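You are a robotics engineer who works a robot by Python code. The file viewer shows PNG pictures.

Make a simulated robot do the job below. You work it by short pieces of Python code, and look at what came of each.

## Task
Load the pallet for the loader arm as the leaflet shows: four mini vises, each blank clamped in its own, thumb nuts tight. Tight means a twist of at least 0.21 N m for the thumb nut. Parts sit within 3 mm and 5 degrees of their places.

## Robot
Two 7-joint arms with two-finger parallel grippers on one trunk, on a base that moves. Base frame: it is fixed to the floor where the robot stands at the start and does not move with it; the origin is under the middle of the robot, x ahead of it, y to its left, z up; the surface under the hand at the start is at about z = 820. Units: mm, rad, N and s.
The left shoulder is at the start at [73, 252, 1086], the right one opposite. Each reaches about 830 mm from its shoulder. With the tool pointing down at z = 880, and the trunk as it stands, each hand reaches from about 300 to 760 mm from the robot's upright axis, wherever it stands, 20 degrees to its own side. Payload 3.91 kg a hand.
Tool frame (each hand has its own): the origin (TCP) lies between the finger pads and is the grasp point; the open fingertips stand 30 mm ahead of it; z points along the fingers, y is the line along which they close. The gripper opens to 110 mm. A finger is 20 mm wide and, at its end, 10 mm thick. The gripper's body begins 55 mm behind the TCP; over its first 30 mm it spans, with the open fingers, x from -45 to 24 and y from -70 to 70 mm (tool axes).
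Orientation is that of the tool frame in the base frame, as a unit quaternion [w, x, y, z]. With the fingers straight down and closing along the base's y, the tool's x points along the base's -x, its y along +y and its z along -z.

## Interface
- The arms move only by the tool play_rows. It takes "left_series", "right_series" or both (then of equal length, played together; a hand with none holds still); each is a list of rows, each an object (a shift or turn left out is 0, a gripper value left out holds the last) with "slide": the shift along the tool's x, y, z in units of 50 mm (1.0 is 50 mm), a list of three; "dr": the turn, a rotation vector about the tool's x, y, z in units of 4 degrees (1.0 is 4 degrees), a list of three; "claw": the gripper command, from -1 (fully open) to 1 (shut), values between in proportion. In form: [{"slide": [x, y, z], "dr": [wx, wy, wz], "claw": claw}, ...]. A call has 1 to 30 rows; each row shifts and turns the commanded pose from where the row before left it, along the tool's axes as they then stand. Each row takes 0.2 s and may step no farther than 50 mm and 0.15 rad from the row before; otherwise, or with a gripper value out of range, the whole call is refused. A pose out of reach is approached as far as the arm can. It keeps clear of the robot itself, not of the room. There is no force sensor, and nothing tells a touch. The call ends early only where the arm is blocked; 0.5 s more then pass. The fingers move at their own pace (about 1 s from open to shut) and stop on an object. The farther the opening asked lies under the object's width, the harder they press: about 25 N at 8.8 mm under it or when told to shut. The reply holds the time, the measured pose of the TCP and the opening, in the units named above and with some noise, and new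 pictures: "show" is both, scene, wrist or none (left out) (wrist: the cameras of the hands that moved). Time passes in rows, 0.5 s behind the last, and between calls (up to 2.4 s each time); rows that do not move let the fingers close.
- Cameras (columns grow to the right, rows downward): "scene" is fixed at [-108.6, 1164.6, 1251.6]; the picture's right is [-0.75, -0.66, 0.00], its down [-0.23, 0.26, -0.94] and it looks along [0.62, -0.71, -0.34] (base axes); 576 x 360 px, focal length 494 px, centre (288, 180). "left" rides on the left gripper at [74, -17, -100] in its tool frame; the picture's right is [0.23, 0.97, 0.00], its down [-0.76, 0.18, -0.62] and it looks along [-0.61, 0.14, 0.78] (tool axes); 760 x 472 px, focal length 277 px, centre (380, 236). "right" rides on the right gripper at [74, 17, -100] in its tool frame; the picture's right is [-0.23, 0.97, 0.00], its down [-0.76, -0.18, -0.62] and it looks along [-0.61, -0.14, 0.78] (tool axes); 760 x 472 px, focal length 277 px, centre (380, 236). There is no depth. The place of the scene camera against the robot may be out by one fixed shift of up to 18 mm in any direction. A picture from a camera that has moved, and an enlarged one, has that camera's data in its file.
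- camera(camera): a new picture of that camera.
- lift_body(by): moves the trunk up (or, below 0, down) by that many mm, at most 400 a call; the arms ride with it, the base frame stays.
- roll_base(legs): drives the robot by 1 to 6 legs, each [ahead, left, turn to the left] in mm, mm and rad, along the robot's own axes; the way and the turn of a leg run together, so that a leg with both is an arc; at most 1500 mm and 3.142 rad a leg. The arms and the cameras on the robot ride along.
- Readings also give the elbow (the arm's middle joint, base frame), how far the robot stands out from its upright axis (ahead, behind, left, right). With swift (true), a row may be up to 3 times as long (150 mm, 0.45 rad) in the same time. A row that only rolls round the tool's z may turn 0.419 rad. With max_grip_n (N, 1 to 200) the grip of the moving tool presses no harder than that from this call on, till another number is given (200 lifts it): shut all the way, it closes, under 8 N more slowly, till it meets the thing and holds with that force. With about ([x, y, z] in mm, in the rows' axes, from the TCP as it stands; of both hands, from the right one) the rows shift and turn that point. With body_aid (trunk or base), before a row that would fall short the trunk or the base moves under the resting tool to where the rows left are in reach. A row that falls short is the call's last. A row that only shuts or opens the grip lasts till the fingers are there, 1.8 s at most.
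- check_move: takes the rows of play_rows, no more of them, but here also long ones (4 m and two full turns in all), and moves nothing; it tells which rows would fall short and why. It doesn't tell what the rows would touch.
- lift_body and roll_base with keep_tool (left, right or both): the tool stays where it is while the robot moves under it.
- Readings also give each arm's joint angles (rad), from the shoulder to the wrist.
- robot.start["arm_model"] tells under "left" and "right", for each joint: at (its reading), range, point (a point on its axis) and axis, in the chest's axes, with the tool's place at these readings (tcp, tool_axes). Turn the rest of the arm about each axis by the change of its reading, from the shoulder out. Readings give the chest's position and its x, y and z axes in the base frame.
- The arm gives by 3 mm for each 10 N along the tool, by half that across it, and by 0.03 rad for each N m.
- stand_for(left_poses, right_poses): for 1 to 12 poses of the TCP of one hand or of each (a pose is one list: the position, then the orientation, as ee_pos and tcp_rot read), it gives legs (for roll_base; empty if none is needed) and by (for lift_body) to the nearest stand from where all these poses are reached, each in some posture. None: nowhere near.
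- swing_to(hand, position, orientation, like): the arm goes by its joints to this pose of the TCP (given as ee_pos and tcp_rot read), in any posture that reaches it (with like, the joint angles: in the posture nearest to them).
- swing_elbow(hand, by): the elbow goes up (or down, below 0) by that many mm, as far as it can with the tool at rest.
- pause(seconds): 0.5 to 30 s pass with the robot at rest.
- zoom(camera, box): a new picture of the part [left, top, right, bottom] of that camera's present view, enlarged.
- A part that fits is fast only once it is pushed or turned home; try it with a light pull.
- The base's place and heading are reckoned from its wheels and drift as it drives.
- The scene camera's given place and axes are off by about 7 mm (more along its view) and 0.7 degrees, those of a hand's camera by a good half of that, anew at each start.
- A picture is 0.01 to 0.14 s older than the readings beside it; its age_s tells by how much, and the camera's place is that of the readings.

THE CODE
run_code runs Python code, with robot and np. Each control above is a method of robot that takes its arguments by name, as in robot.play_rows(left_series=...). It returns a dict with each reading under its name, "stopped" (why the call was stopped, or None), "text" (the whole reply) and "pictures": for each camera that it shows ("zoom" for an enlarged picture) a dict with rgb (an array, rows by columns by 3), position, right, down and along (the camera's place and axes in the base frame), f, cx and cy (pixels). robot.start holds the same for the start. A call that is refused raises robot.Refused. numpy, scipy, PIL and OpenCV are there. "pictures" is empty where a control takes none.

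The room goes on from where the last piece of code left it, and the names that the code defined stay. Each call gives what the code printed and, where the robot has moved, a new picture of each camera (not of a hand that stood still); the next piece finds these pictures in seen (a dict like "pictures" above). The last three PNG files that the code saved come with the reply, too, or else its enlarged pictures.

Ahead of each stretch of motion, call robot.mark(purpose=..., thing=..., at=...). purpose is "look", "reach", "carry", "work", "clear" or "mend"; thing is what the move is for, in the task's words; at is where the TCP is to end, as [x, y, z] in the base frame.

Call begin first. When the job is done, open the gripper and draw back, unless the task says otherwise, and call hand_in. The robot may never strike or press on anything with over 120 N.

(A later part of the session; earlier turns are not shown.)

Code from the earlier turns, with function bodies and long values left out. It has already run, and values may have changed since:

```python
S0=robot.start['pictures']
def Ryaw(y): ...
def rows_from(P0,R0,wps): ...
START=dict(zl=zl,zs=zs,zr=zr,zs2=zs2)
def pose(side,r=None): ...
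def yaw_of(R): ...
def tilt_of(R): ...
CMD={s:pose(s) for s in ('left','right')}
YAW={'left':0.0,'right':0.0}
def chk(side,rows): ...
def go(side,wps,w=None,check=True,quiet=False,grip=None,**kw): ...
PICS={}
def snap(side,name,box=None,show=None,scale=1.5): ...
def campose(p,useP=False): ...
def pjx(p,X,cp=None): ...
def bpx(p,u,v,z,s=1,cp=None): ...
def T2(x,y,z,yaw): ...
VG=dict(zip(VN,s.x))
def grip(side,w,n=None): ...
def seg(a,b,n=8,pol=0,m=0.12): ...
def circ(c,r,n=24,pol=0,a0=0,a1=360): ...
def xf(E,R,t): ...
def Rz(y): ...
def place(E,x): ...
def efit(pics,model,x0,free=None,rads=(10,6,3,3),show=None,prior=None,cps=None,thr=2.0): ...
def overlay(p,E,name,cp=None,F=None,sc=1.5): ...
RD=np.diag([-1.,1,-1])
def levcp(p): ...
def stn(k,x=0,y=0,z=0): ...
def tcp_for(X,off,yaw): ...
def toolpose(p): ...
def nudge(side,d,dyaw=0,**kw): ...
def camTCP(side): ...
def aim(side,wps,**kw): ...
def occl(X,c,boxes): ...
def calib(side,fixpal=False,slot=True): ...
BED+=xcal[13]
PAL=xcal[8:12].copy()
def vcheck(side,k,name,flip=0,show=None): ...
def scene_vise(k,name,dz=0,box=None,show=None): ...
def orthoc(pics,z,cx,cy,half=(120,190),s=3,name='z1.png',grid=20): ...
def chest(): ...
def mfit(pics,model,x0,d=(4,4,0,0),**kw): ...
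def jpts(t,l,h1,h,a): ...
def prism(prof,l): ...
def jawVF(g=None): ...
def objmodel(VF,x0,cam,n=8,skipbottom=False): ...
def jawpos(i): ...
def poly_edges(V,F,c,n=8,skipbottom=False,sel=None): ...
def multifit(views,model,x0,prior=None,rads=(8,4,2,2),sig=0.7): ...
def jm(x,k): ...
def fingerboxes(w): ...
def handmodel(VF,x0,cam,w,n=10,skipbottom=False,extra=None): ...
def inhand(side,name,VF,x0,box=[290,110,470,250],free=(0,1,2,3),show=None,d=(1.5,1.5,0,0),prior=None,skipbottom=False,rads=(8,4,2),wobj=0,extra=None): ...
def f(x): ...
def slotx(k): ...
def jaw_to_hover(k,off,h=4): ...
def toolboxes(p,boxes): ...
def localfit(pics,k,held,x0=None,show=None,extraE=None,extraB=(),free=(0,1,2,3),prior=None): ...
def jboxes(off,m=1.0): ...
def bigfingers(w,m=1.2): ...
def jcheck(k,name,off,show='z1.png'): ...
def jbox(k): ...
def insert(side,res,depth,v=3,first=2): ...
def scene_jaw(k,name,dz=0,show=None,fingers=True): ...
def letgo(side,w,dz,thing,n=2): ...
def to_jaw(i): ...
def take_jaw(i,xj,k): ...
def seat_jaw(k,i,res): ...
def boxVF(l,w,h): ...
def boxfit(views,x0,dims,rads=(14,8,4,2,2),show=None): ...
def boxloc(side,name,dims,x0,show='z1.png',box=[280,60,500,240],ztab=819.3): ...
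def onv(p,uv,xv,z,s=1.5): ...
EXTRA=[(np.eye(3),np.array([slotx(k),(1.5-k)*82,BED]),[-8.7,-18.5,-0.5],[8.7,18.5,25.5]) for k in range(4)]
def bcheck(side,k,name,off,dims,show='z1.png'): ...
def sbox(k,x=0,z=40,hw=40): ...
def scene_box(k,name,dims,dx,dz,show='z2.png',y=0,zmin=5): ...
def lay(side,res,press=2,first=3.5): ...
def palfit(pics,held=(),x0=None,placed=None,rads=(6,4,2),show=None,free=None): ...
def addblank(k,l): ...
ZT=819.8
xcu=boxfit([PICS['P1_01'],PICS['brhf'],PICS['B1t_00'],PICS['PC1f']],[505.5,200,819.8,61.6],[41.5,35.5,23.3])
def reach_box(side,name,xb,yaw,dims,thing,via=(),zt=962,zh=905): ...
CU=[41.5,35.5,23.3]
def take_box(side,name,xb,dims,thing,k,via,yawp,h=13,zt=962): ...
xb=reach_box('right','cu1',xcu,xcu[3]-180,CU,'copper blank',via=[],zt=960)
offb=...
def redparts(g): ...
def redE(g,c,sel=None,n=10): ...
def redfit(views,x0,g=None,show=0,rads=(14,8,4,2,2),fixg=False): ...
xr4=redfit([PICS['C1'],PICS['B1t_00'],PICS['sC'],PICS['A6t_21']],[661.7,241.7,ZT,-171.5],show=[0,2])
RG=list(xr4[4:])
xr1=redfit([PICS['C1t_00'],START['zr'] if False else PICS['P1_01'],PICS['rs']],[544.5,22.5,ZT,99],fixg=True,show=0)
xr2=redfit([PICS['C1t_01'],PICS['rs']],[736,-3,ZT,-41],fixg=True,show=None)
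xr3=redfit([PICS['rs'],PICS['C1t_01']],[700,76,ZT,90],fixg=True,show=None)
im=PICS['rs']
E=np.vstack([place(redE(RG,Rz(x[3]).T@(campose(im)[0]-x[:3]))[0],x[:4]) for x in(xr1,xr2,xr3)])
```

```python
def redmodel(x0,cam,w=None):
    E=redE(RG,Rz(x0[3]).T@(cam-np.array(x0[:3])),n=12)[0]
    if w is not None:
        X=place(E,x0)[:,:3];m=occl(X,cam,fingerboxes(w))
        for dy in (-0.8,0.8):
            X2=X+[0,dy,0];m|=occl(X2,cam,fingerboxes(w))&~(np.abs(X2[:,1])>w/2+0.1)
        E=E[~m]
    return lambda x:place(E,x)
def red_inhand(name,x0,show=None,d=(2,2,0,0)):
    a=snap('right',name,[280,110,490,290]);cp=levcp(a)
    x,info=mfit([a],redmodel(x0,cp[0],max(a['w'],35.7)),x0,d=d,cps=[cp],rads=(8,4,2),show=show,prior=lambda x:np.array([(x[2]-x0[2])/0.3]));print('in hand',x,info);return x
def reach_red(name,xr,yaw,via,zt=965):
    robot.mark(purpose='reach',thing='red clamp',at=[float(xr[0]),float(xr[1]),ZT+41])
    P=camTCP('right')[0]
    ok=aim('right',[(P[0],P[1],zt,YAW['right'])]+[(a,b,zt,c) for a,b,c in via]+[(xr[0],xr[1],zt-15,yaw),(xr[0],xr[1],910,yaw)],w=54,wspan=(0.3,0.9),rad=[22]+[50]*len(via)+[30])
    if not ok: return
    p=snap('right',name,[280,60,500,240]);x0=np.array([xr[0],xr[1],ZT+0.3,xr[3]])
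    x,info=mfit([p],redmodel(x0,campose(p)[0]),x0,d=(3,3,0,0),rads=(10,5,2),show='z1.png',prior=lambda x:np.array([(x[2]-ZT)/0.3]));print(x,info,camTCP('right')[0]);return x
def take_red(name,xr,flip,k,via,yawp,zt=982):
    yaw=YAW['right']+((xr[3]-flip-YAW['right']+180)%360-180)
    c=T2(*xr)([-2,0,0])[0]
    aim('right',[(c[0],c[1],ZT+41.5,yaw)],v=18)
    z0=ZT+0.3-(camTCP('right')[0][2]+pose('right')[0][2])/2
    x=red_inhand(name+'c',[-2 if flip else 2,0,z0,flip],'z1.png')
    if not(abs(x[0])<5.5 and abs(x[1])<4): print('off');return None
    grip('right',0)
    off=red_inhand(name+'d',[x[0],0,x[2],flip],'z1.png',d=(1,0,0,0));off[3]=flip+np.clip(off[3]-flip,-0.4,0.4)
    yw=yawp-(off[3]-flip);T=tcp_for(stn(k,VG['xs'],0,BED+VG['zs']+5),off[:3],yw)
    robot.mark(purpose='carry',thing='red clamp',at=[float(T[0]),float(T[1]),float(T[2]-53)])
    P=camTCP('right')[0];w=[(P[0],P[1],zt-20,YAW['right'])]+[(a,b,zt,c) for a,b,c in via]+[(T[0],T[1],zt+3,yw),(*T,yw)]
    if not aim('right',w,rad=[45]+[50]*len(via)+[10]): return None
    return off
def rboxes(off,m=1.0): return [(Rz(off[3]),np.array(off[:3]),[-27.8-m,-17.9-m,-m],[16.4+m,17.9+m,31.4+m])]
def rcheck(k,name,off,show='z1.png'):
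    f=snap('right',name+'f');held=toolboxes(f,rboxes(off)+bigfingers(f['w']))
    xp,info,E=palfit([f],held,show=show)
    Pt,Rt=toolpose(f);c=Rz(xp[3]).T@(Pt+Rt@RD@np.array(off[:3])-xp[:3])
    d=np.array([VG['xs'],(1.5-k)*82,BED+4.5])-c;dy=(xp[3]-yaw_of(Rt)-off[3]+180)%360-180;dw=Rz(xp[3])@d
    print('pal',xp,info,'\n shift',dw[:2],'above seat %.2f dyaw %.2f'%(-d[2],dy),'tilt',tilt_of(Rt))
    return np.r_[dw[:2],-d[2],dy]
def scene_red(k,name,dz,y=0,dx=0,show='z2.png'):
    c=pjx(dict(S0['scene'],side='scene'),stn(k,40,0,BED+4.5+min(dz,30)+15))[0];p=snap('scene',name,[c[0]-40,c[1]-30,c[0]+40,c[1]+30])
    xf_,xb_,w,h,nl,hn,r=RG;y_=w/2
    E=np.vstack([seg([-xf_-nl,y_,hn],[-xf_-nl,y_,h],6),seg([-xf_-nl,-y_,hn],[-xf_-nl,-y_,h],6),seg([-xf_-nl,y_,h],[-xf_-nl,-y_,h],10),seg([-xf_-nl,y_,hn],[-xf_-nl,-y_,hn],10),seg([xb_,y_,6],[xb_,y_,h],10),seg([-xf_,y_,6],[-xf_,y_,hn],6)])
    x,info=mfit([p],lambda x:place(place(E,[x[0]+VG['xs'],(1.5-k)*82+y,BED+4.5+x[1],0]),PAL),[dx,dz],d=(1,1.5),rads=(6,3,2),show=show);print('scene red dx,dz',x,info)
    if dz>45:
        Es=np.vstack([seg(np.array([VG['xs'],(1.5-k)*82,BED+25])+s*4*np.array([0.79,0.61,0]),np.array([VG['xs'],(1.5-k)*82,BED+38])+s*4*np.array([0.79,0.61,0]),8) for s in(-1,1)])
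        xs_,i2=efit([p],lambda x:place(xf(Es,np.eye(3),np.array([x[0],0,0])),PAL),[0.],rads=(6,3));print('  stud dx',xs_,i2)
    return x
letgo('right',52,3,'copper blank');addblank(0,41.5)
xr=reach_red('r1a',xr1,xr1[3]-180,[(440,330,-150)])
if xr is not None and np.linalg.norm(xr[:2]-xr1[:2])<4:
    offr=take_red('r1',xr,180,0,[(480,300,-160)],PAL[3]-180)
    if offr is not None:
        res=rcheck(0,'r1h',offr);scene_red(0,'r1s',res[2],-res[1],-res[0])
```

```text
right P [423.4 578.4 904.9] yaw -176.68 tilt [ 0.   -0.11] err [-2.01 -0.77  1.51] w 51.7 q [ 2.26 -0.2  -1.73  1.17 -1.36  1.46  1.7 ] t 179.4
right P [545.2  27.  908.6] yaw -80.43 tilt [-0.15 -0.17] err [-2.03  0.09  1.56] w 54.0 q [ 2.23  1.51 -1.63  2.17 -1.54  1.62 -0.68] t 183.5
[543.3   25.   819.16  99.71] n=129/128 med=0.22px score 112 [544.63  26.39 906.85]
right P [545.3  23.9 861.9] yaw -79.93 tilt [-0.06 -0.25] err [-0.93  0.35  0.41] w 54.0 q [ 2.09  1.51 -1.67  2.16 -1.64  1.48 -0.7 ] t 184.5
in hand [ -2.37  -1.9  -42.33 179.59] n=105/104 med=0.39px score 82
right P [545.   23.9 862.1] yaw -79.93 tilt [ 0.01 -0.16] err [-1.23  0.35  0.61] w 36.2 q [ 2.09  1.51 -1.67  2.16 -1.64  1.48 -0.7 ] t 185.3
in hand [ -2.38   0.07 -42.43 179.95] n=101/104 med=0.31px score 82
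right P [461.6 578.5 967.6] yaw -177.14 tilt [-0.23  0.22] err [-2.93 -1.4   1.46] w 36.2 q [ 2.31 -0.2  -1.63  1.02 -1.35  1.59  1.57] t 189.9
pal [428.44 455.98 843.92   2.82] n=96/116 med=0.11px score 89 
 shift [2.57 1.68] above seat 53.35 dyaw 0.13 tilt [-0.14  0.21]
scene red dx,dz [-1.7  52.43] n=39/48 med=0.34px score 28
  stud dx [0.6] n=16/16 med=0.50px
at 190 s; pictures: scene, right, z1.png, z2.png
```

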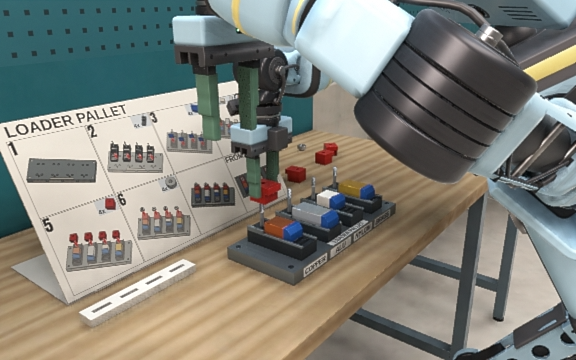

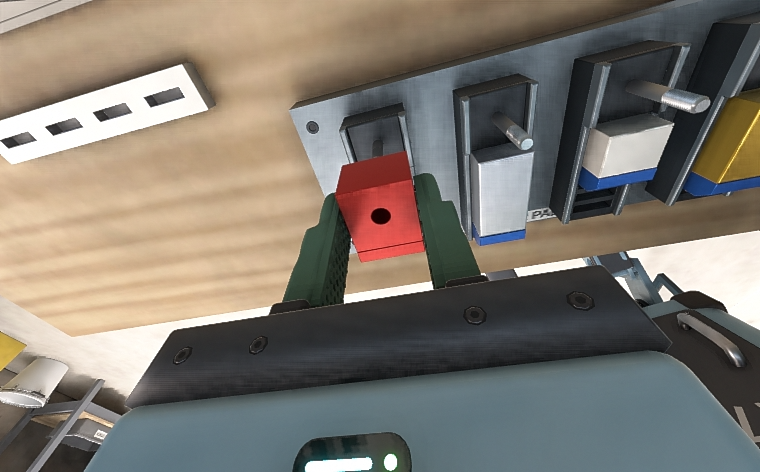

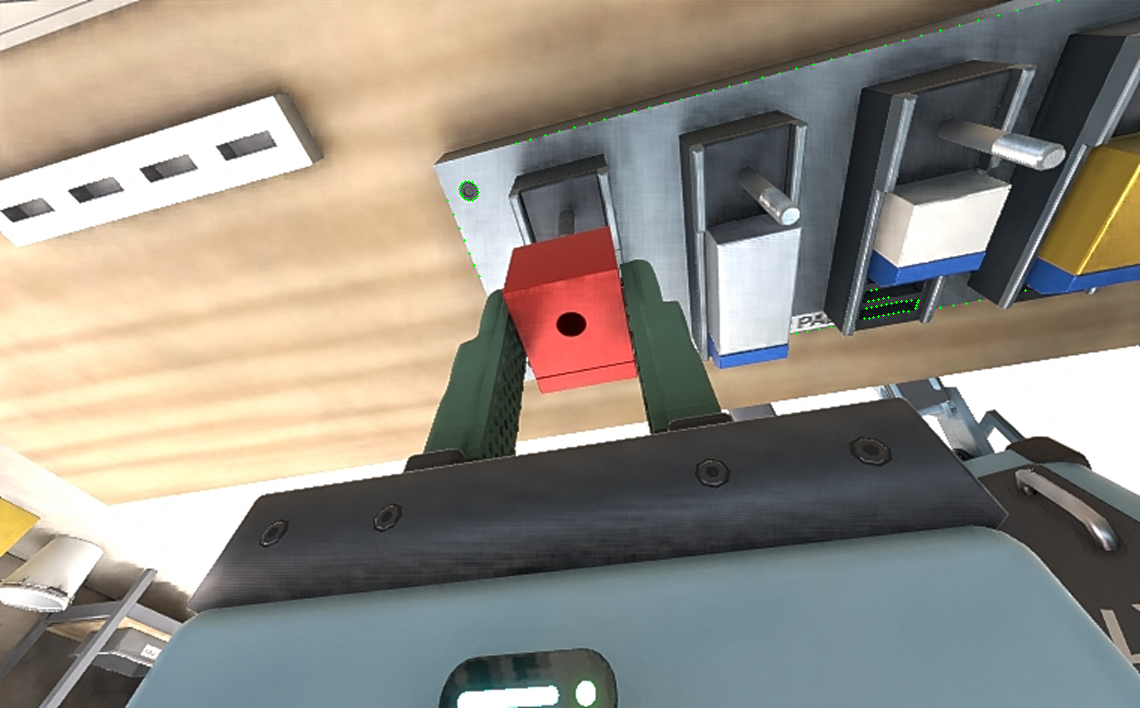

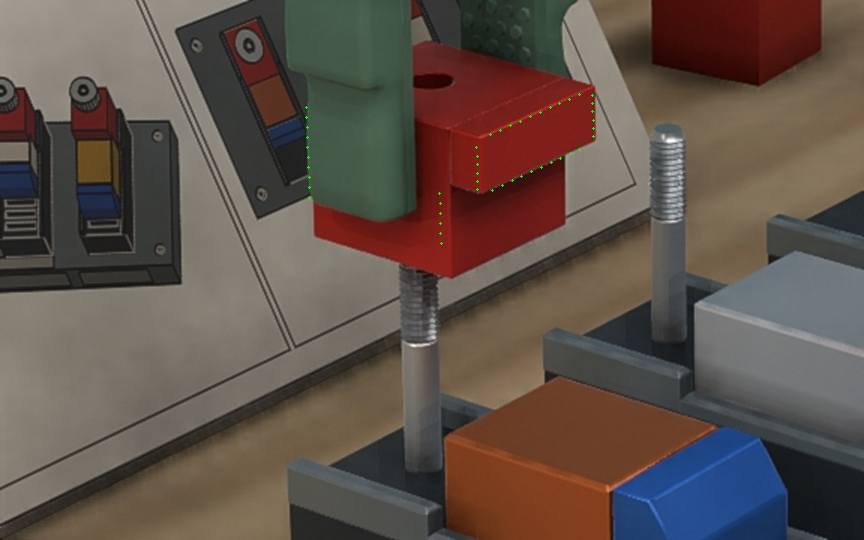

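```python
RG[0]=20.3;RG[4]=7.45
def seat_red(k,name,res,off):
    robot.mark(purpose='carry',thing='red clamp',at=[float(v) for v in stn(k,VG['xs'],0,BED+46)])
    P=CMD['right'][0]+[res[0],res[1],0];y=YAW['right']+res[3];gap=res[2]-48.4
    if not go('right',[(P[0],P[1],P[2]-max(1,gap-2.2),y),(P[0],P[1],P[2]-gap-7,y)],v=3.5,rad=1): return
    r=rcheck(k,name+'i',off,show=None)
    if r[2]>44.5: print('did not enter');scene_red(k,name+'t',r[2],-r[1],-r[0]);return r
    P=CMD['right'][0]+[r[0]*0.7+0.2,r[1]*0.7,0];y=YAW['right']+r[3]*0.7
    if not go('right',[(P[0],P[1],P[2]-r[2]+24,y),(P[0],P[1],P[2]-r[2]-2.5,y)],v=8,rad=1): return
    r=rcheck(k,name+'j',off,show=None);scene_red(k,name+'u',max(0,r[2]));return r
r=seat_red(0,'r1',res,offr)
```

```text
right P [464.9 580.7 956.7] yaw -177.14 tilt [-0.35  0.11] err [-2.2  -0.88  2.51] w 36.2 q [ 2.29 -0.21 -1.64  1.   -1.36  1.57  1.55] t 191.4
pal [428.55 454.19 842.9    2.8 ] n=96/114 med=0.10px score 90 
 shift [-1.   -0.93] above seat 41.67 dyaw 0.08 tilt [-0.16  0.07]
right P [464.8 579.3 915.9] yaw -177.14 tilt [-0.35  0.11] err [-1.8  -1.63  5.87] w 36.2 q [ 2.23 -0.2  -1.68  1.03 -1.4   1.51  1.57] t 193.1
pal [429.26 453.96 843.92   2.86] n=87/110 med=0.08px score 83 
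 shift [ 0.3  -0.04] above seat -0.00 dyaw 0.12 tilt [-0.21  0.04]
scene red dx,dz [-0.07  0.36] n=48/48 med=0.50px score 33
at 193 s; pictures: scene, right, z2.png
```

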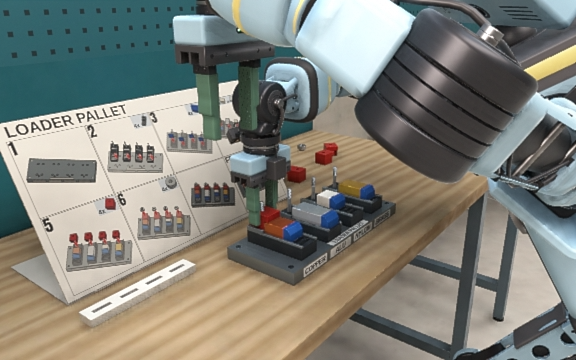

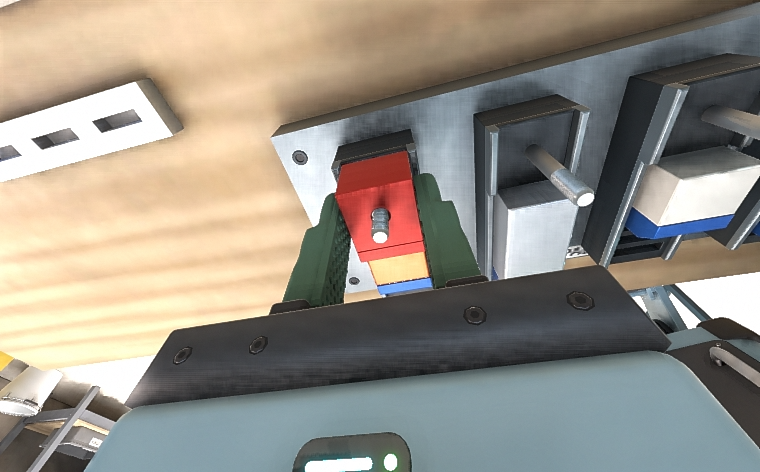

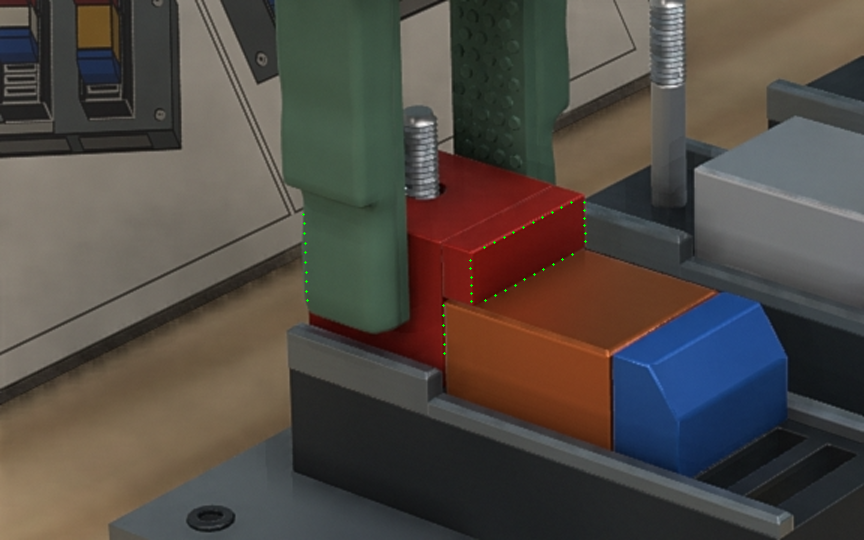

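```python
def addred(k): EXTRA.append((np.eye(3),np.array([VG['xs'],(1.5-k)*82,BED+4.5]),[-28.8,-18.8,0],[17.4,18.8,32.5]))
letgo('right',52,3.5,'red clamp');addred(0)
xr=reach_red('r3a',xr3,xr3[3]-180,[(490,300,-150)],zt=972)
if xr is not None and np.linalg.norm(xr[:2]-xr3[:2])<4:
    offr=take_red('r3',xr,180,1,[(495,300,-160)],PAL[3]-180)
    if offr is not None:
        res=rcheck(1,'r3h',offr,show=None);scene_red(1,'r3s',res[2],-res[1],-res[0])
```

```text
right P [465.1 579.9 914.3] yaw -177.14 tilt [-0.35  0.11] err [-1.5  -1.03  0.77] w 51.8 q [ 2.23 -0.21 -1.68  1.02 -1.4   1.51  1.57] t 193.9
right P [700.5  81.3 910.6] yaw -91.13 tilt [-0.24  0.08] err [-0.58 -1.4   2.17] w 53.0 q [ 2.13  1.07 -1.57  1.51 -1.56  1.6  -0.72] t 197.7
[699.27  80.26 819.66  89.17] n=129/128 med=0.30px score 111 [701.4   79.65 910.6 ]
right P [698.5  81.8 859.9] yaw -90.65 tilt [-0.16  0.  ] err [-0.42  0.5   0.78] w 53.0 q [ 2.04  1.08 -1.59  1.51 -1.59  1.49 -0.72] t 199.0
in hand [ -0.65   0.12 -40.61 179.93] n=105/104 med=0.31px score 85
right P [698.5  81.9 860. ] yaw -90.65 tilt [0. 0.] err [-0.42  0.6   0.88] w 35.8 q [ 2.04  1.08 -1.59  1.51 -1.6   1.49 -0.72] t 199.8
in hand [ -0.58   0.07 -40.72 179.97] n=100/104 med=0.30px score 80
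right P [469.6 497.5 964.3] yaw -176.91 tilt [-0.23  0.11] err [-0.86 -1.31 -0.23] w 35.8 q [ 2.31  0.07 -1.61  1.43 -1.37  1.57  1.7 ] t 203.6
pal [428.02 454.36 843.29   2.93] n=129/127 med=0.14px score 112 
 shift [0.89 0.22] above seat 53.51 dyaw -0.10 tilt [-0.26  0.01]
scene red dx,dz [-0.32 52.73] n=38/48 med=0.09px score 32
  stud dx [0.2] n=16/16 med=0.71px
at 204 s; pictures: scene, right, z1.png, z2.png
```

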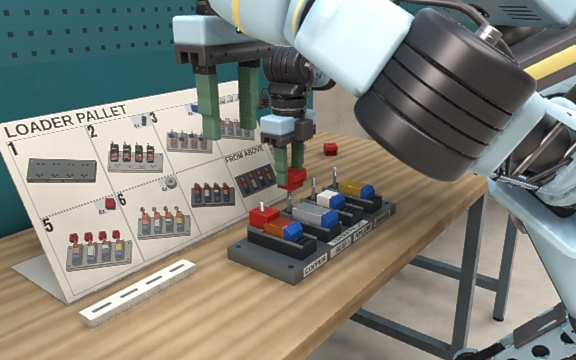

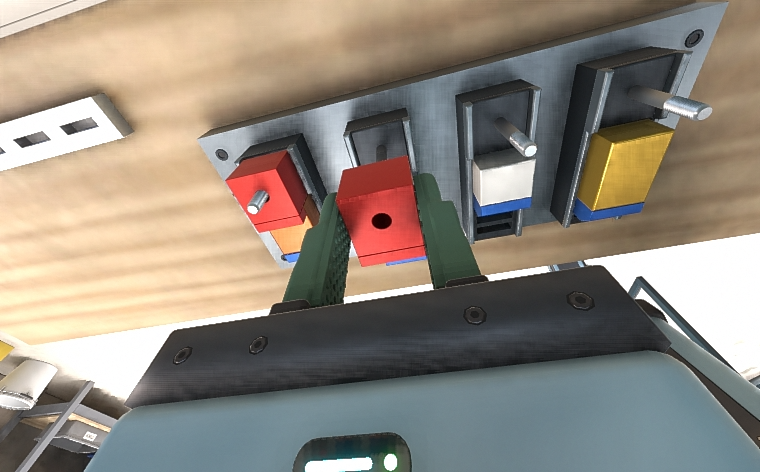

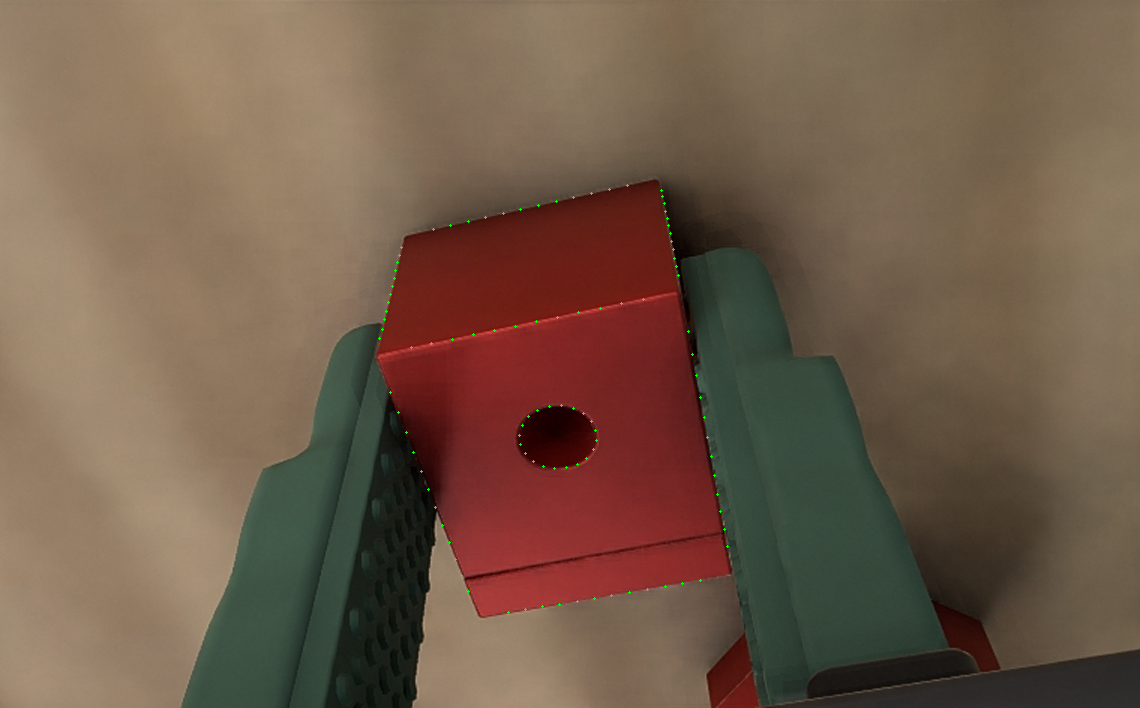

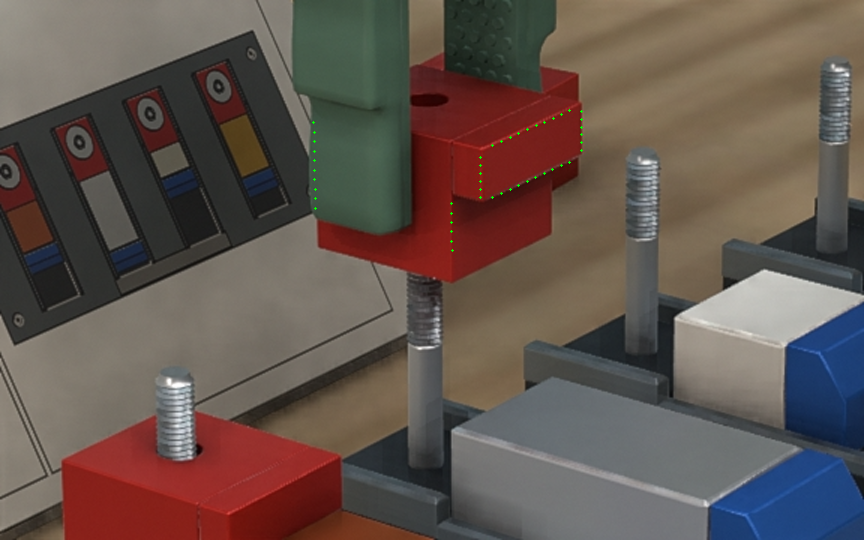

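```python
res[0]=0.6
r=seat_red(1,'r3',res,offr)
```

```text
right P [469.  497.9 961.9] yaw -176.91 tilt [-0.    0.11] err [-2.06 -1.13  9.48] w 35.8 q [ 2.3   0.08 -1.62  1.44 -1.38  1.57  1.7 ] t 204.8
pal [428.71 455.3  843.61   2.85] n=129/127 med=0.16px score 115 
 shift [ 1.07 -0.23] above seat 49.45 dyaw -0.15 tilt [0.08 0.09]
did not enter
scene red dx,dz [-1.08 48.85] n=40/48 med=0.26px score 29
  stud dx [0.24] n=16/16 med=0.77px
at 205 s; pictures: scene, right, z2.png
```

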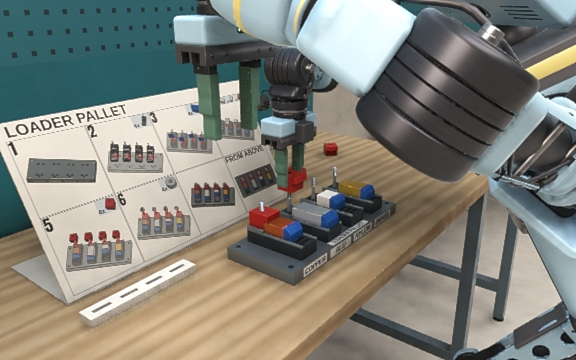

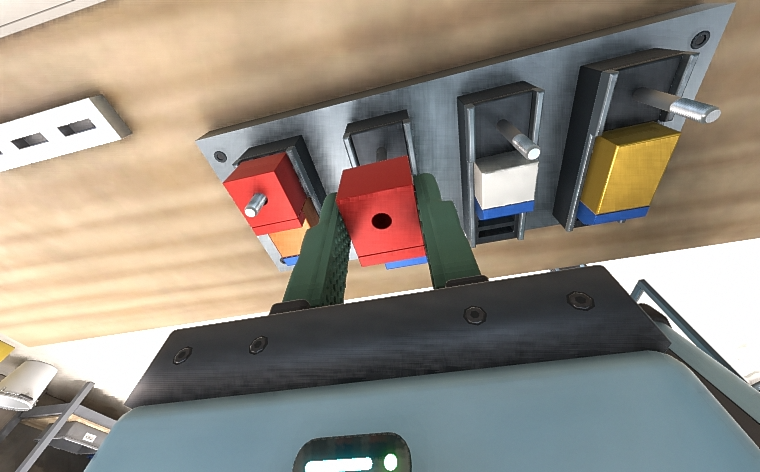

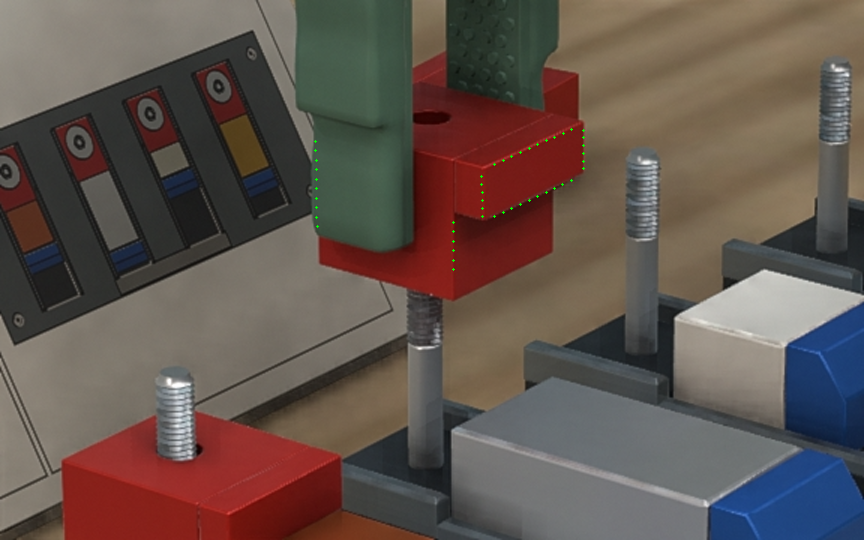

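```python
robot.mark(purpose='mend',thing='red clamp',at=[470,498,913])
P=CMD['right'][0];y=YAW['right']
go('right',[(P[0]+0.3,P[1],P[2]+8,y),(P[0]+1.3,P[1]-0.1,P[2]+7.5,y),(P[0]+1.3,P[1]-0.1,P[2]+1,y)],v=3,rad=0.3)
r=rcheck(1,'r3i2',offr,show=None);scene_red(1,'r3t2',r[2],-r[1],-r[0]);
```

```text
right P [470.1 498.2 954.4] yaw -176.91 tilt [0. 0.] err [-2.26 -0.73  0.98] w 35.8 q [ 2.29  0.08 -1.62  1.44 -1.39  1.56  1.7 ] t 206.4
pal [428.5  455.77 844.96   2.85] n=125/123 med=0.15px score 109 
 shift [-0.31 -0.03] above seat 42.27 dyaw -0.12 tilt [0.03 0.06]
scene red dx,dz [ 0.46 41.52] n=37/48 med=0.23px score 29
at 206 s; pictures: scene, right, z2.png
```

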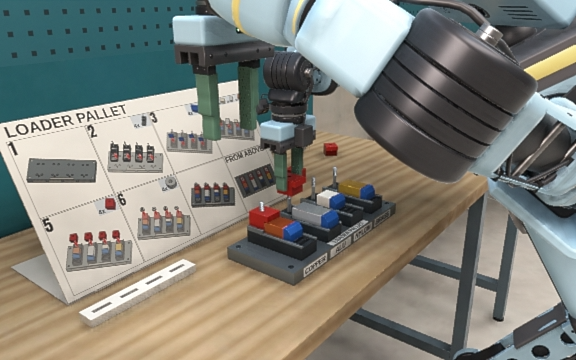

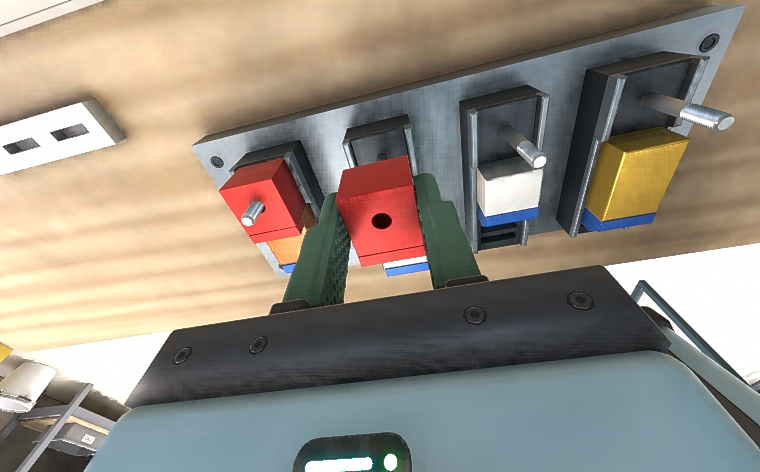

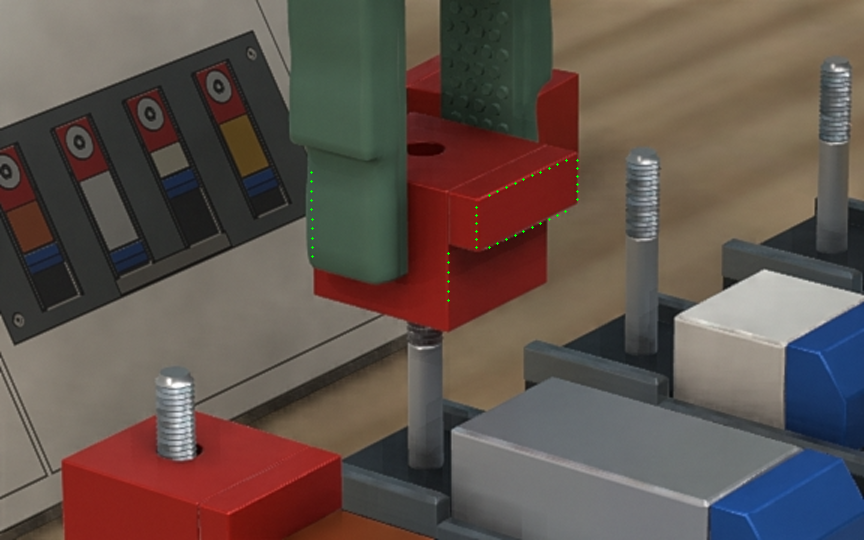

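```python
def red_down(k,name,r,off):
    robot.mark(purpose='carry',thing='red clamp',at=[float(v) for v in stn(k,VG['xs'],0,BED+46)])
    P=CMD['right'][0]+[r[0]*0.7+0.4,r[1]*0.7,0];y=YAW['right']+r[3]*0.7
    if not go('right',[(P[0],P[1],P[2]-r[2]+24,y),(P[0],P[1],P[2]-r[2]-2.5,y)],v=8,rad=1): return
    r=rcheck(k,name+'j',off,show=None);scene_red(k,name+'u',max(0,r[2]),show='z3.png');return r
def seat_red(k,name,res,off):
    robot.mark(purpose='carry',thing='red clamp',at=[float(v) for v in stn(k,VG['xs'],0,BED+46)])
    nudge('right',[res[0],res[1],-(res[2]-49.2-1.8)],res[3],v=3)
    res=rcheck(k,name+'h2',off,show=None)
    P=CMD['right'][0]+[res[0],res[1],0];y=YAW['right']+res[3]*0.5;gap=res[2]-49.2
    if not go('right',[(P[0],P[1],P[2]-0.6,y),(P[0],P[1],P[2]-gap-4.5,y)],v=2.5,rad=0.3): return
    r=rcheck(k,name+'i',off,show=None)
    if r[2]>47: print('did not enter');scene_red(k,name+'t',r[2],-r[1],-r[0]);return r
    return red_down(k,name,r,off)
r=red_down(1,'r3',r,offr)
if r is not None and abs(r[2])<1.2:
    letgo('right',52,3.5,'red clamp');addred(1)
    xr=reach_red('r2a',xr2,xr2[3]-180,[(500,300,-185)],zt=972)
    if xr is not None and np.linalg.norm(xr[:2]-xr2[:2])<4:
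        offr=take_red('r2',xr,180,2,[(500,300,-185)],PAL[3]-180)
        if offr is not None:
            res=rcheck(2,'r2h',offr,show=None);scene_red(2,'r2s',res[2],-res[1],-res[0])
```

```text
right P [470.5 496.4 912.5] yaw -176.91 tilt [-0.12  0.11] err [-2.04 -2.51  3.85] w 35.8 q [ 2.23  0.08 -1.67  1.45 -1.44  1.5   1.71] t 208.1
pal [428.6  457.76 842.74   2.83] n=86/102 med=0.19px score 70 
 shift [-0.88  1.32] above seat 1.85 dyaw -0.08 tilt [0.06 0.05]
scene red dx,dz [0.04 0.75] n=40/48 med=0.60px score 26
at 208 s; pictures: scene, right, z3.png
```

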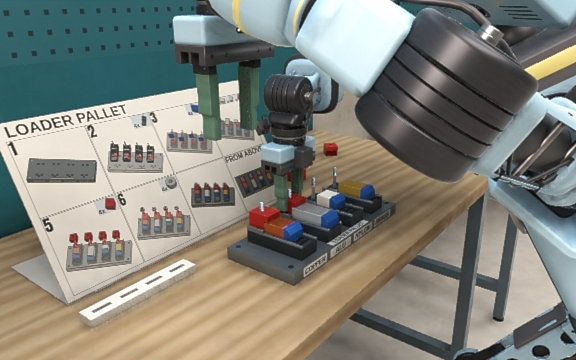

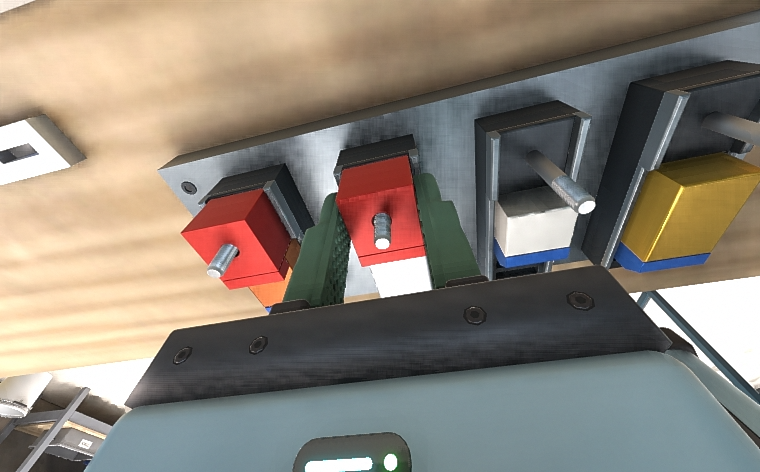

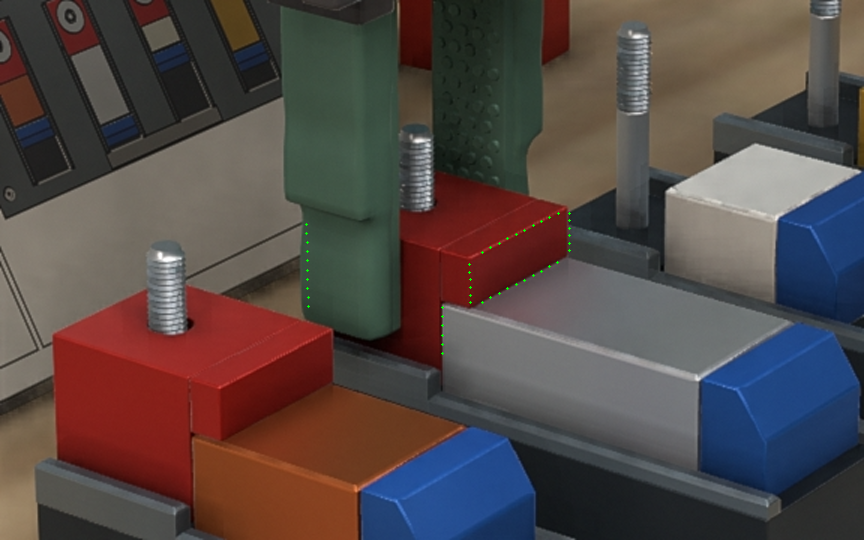

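```python
letgo('right',52,3,'red clamp');addred(1)
xr=reach_red('r2a',xr2,xr2[3]-180,[(500,300,-185)],zt=972)
if xr is not None and np.linalg.norm(xr[:2]-xr2[:2])<4:
    offr=take_red('r2',xr,180,2,[(500,300,-185)],PAL[3]-180)
    if offr is not None:
        res=rcheck(2,'r2h',offr,show='z3.png');scene_red(2,'r2s',res[2],-res[1],-res[0])
```

```text
right P [470.3 496.3 912.5] yaw -176.91 tilt [-0.12  0.11] err [-2.24 -2.61  0.85] w 52.1 q [ 2.23  0.08 -1.67  1.45 -1.44  1.5   1.71] t 208.8
right P [734.8  -3.  907.4] yaw 137.55 tilt [-0.26 -0.02] err [-0.59 -1.93 -1.25] w 53.7 q [ 2.21  1.13 -1.7   1.31 -1.52  1.55  1.31] t 212.6
[733.93  -1.93 819.82 -42.04] n=129/128 med=0.28px score 107 [734.1   -2.84 907.32]
right P [732.2   1.5 862.2] yaw 138.06 tilt [-0.25 -0.02] err [-1.54  0.33 -0.43] w 53.7 q [ 2.12  1.13 -1.71  1.31 -1.53  1.46  1.31] t 213.8
in hand [ -2.35   0.85 -42.61 180.19] n=105/104 med=0.44px score 76
right P [732.2   1.6 862.4] yaw 138.06 tilt [-0.11  0.04] err [-1.54  0.43 -0.23] w 36.0 q [ 2.13  1.13 -1.71  1.31 -1.53  1.46  1.31] t 215.0
in hand [ -2.21  -0.11 -43.39 180.14] n=102/104 med=0.35px score 72
right P [472.1 414.6 968.7] yaw -177.14 tilt [ 0.01 -0.23] err [-1.86 -1.1   0.62] w 36.0 q [ 2.31  0.33 -1.6   1.75 -1.37  1.57  1.77] t 218.4
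pal [429.26 454.86 844.23   2.91] n=118/116 med=0.07px score 113 
 shift [0.62 2.17] above seat 54.77 dyaw -0.04 tilt [ 0.11 -0.19]
scene red dx,dz [-0.02 54.83] n=42/48 med=0.27px score 32
  stud dx [0.5] n=16/16 med=0.56px
at 218 s; pictures: scene, right, z1.png, z3.png, z2.png
```

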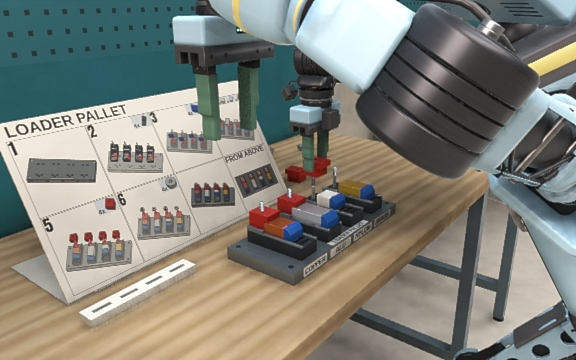

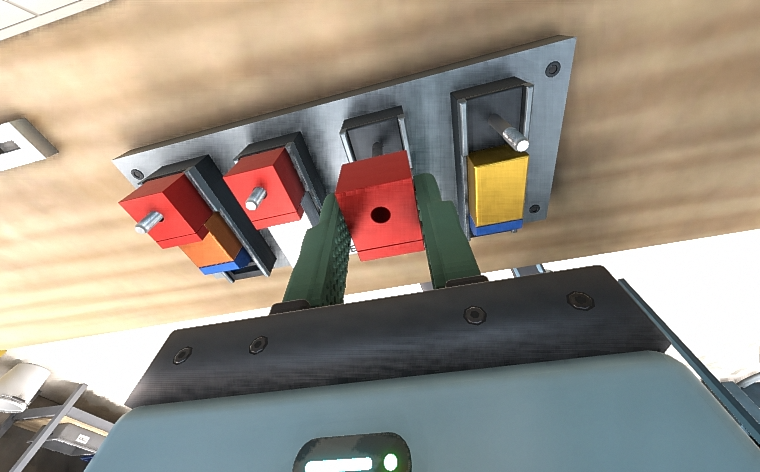

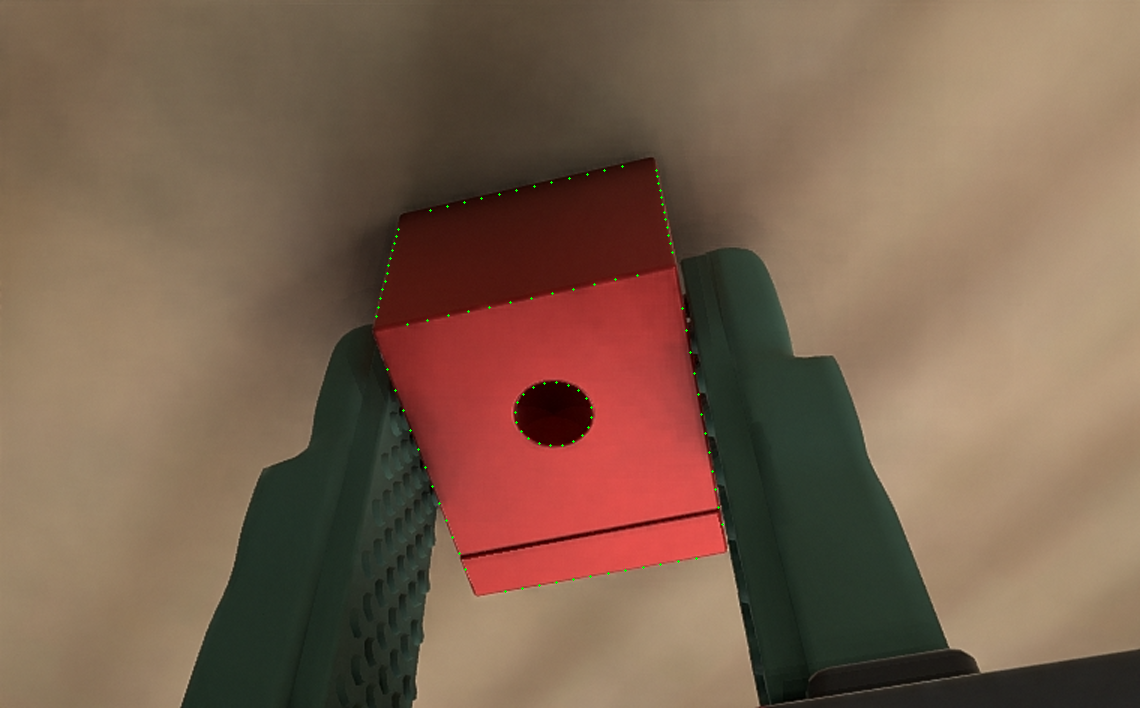

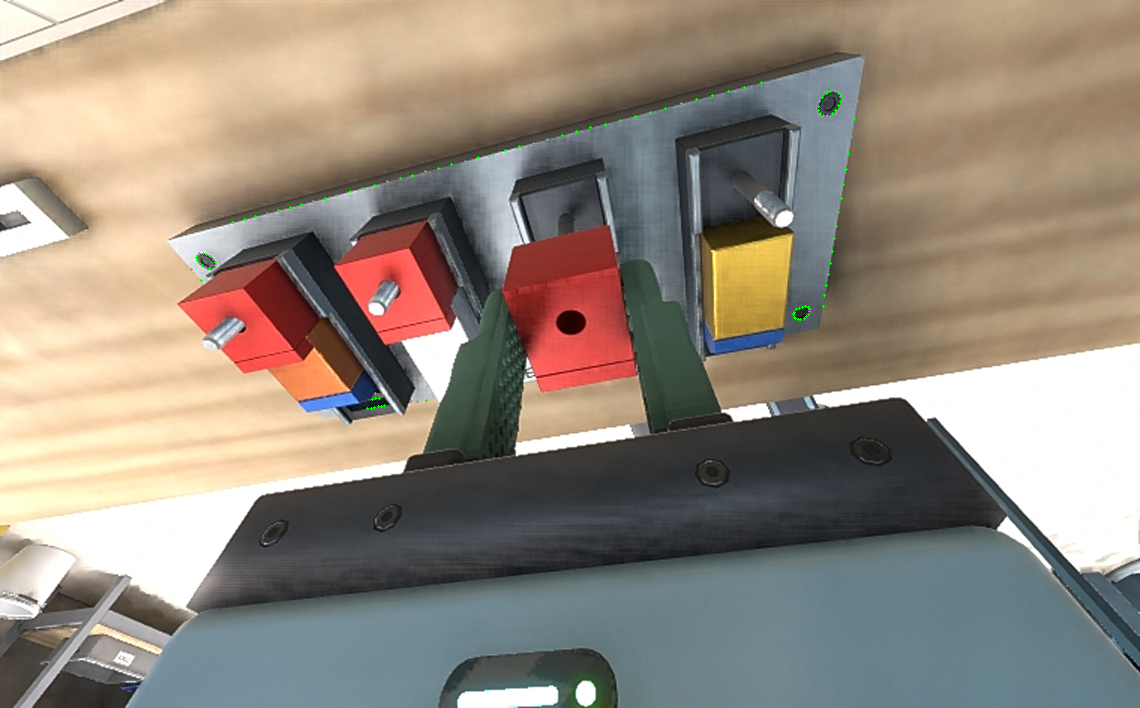

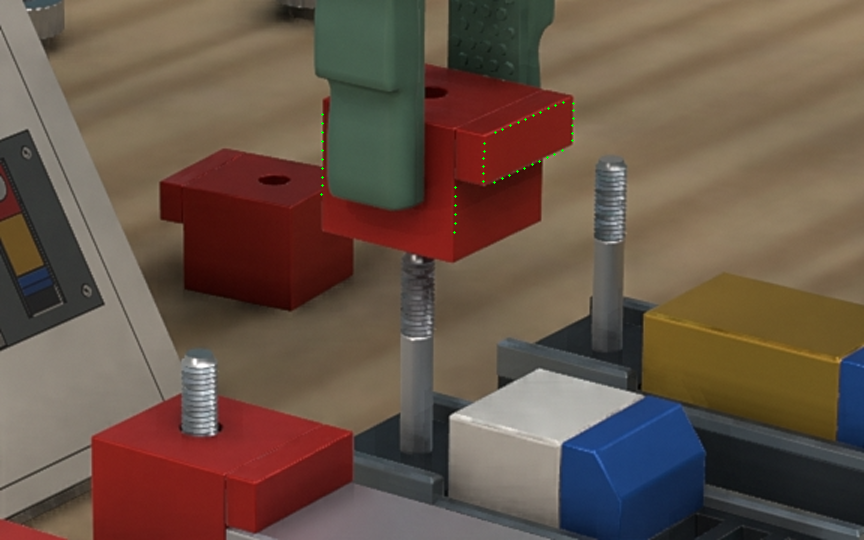

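```python
r=seat_red(2,'r2',res,offr)
```

```text
right P [473.2 417.8 964.7] yaw -177.14 tilt [ 0.12 -0.23] err [-1.37 -0.07  0.39] w 36.0 q [ 2.3   0.32 -1.61  1.74 -1.38  1.57  1.76] t 219.2
pal [427.93 456.   843.88   2.9 ] n=118/116 med=0.10px score 112 
 shift [-0.92 -0.72] above seat 50.44 dyaw -0.00 tilt [ 0.1  -0.18]
right P [472.5 417.3 960.2] yaw -177.14 tilt [ 0.01 -0.23] err [-1.15  0.15  1.63] w 36.0 q [ 2.29  0.32 -1.61  1.75 -1.39  1.56  1.77] t 220.3
pal [427.85 455.22 843.73   2.83] n=117/115 med=0.10px score 112 
 shift [ 0.69 -0.49] above seat 44.91 dyaw -0.01 tilt [ 0.16 -0.19]
right P [472.8 415.8 914.6] yaw -177.14 tilt [ 0.01 -0.23] err [-1.74 -1.01  3.44] w 36.0 q [ 2.22  0.33 -1.66  1.76 -1.47  1.5   1.78] t 222.1
pal [428.96 456.2  844.59   2.82] n=118/116 med=0.12px score 109 
 shift [-0.14  0.17] above seat -0.10 dyaw -0.00 tilt [-0.03 -0.12]
scene red dx,dz [0.55 0.67] n=48/48 med=0.47px score 32
at 222 s; pictures: scene, right, z3.png
```

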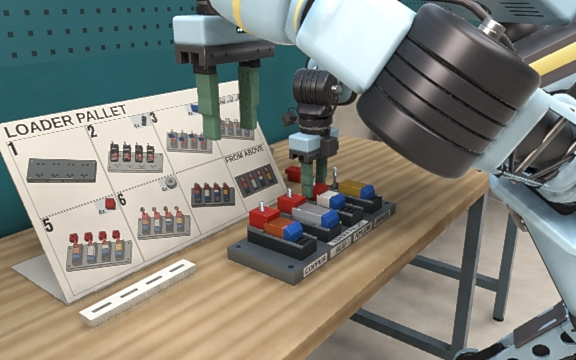

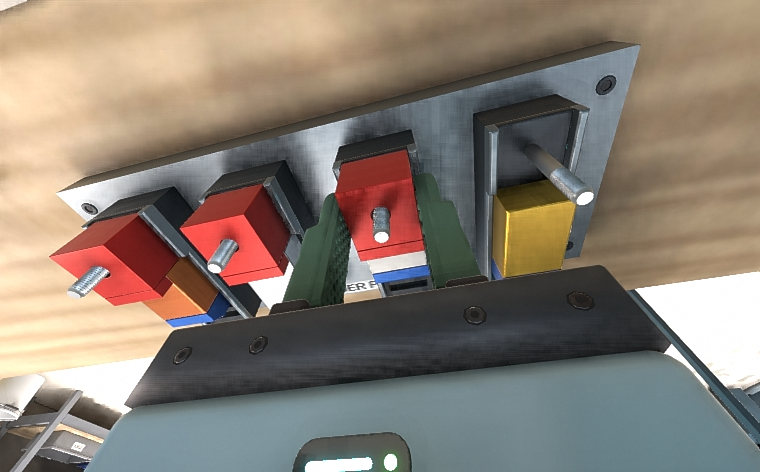

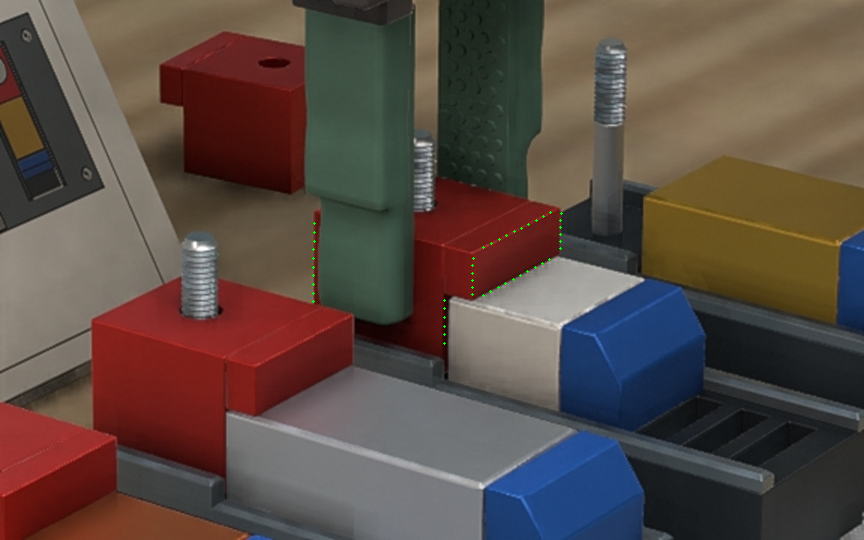

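```python
print('leaflet corner',bpx(PICS['C1t_20'],410,72,822))
letgo('right',52,3,'red clamp');addred(2)
xr=reach_red('r4a',xr4,xr4[3],[(550,280,-174)],zt=972)
if xr is not None and np.linalg.norm(xr[:2]-xr4[:2])<4:
    offr=take_red('r4',xr,0,3,[(560,275,-90)],PAL[3])
    if offr is not None:
        res=rcheck(3,'r4h',offr,show='z3.png');scene_red(3,'r4s',res[2],-res[1],-res[0])
```

```text
leaflet corner [599.77 348.33 822.  ]
right P [472.4 417.2 914.5] yaw -177.14 tilt [-0.11 -0.23] err [-2.14  0.39  0.34] w 51.7 q [ 2.22  0.33 -1.66  1.77 -1.47  1.5   1.78] t 222.8
right P [663.3 240.2 910.7] yaw -171.05 tilt [-0.11 -0.12] err [-2.31 -1.48  1.51] w 53.6 q [ 2.2   0.76 -1.66  1.53 -1.5   1.55  1.01] t 225.4
[ 662.44  242.12  819.15 -171.04] n=117/116 med=0.27px score 93 [663.48 240.56 909.55]
right P [664.7 241.9 862.9] yaw -171.05 tilt [-0.11 -0.12] err [-1.85 -1.65  1.96] w 53.6 q [ 2.14  0.75 -1.71  1.52 -1.54  1.46  1.01] t 226.7
in hand [  1.89   0.33 -42.5    0.05] n=130/129 med=0.46px score 84
right P [664.8 241.8 862.8] yaw -171.05 tilt [-0.11 -0.12] err [-1.75 -1.75  1.86] w 35.8 q [ 2.14  0.75 -1.71  1.52 -1.54  1.46  1.01] t 227.2
in hand [  1.76  -0.03 -42.17  -0.52] n=122/129 med=0.55px score 71
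right P [477.9 334.1 967.5] yaw 3.09 tilt [0.23 0.01] err [-1.06 -1.29  1.38] w 35.8 q [ 2.23  0.57 -1.48  1.99 -1.42  1.67 -1.37] t 232.6
pal [430.44 453.92 840.17   2.91] n=40/222 med=0.09px score 36 
 shift [ 1.59 -1.7 ] above seat 59.25 dyaw 0.24 tilt [ 0.09 -0.02]
scene red dx,dz [-0.24 54.6 ] n=42/48 med=0.63px score 28
  stud dx [0.69] n=16/16 med=0.76px
at 233 s; pictures: scene, right, z1.png, z3.png, z2.png
```

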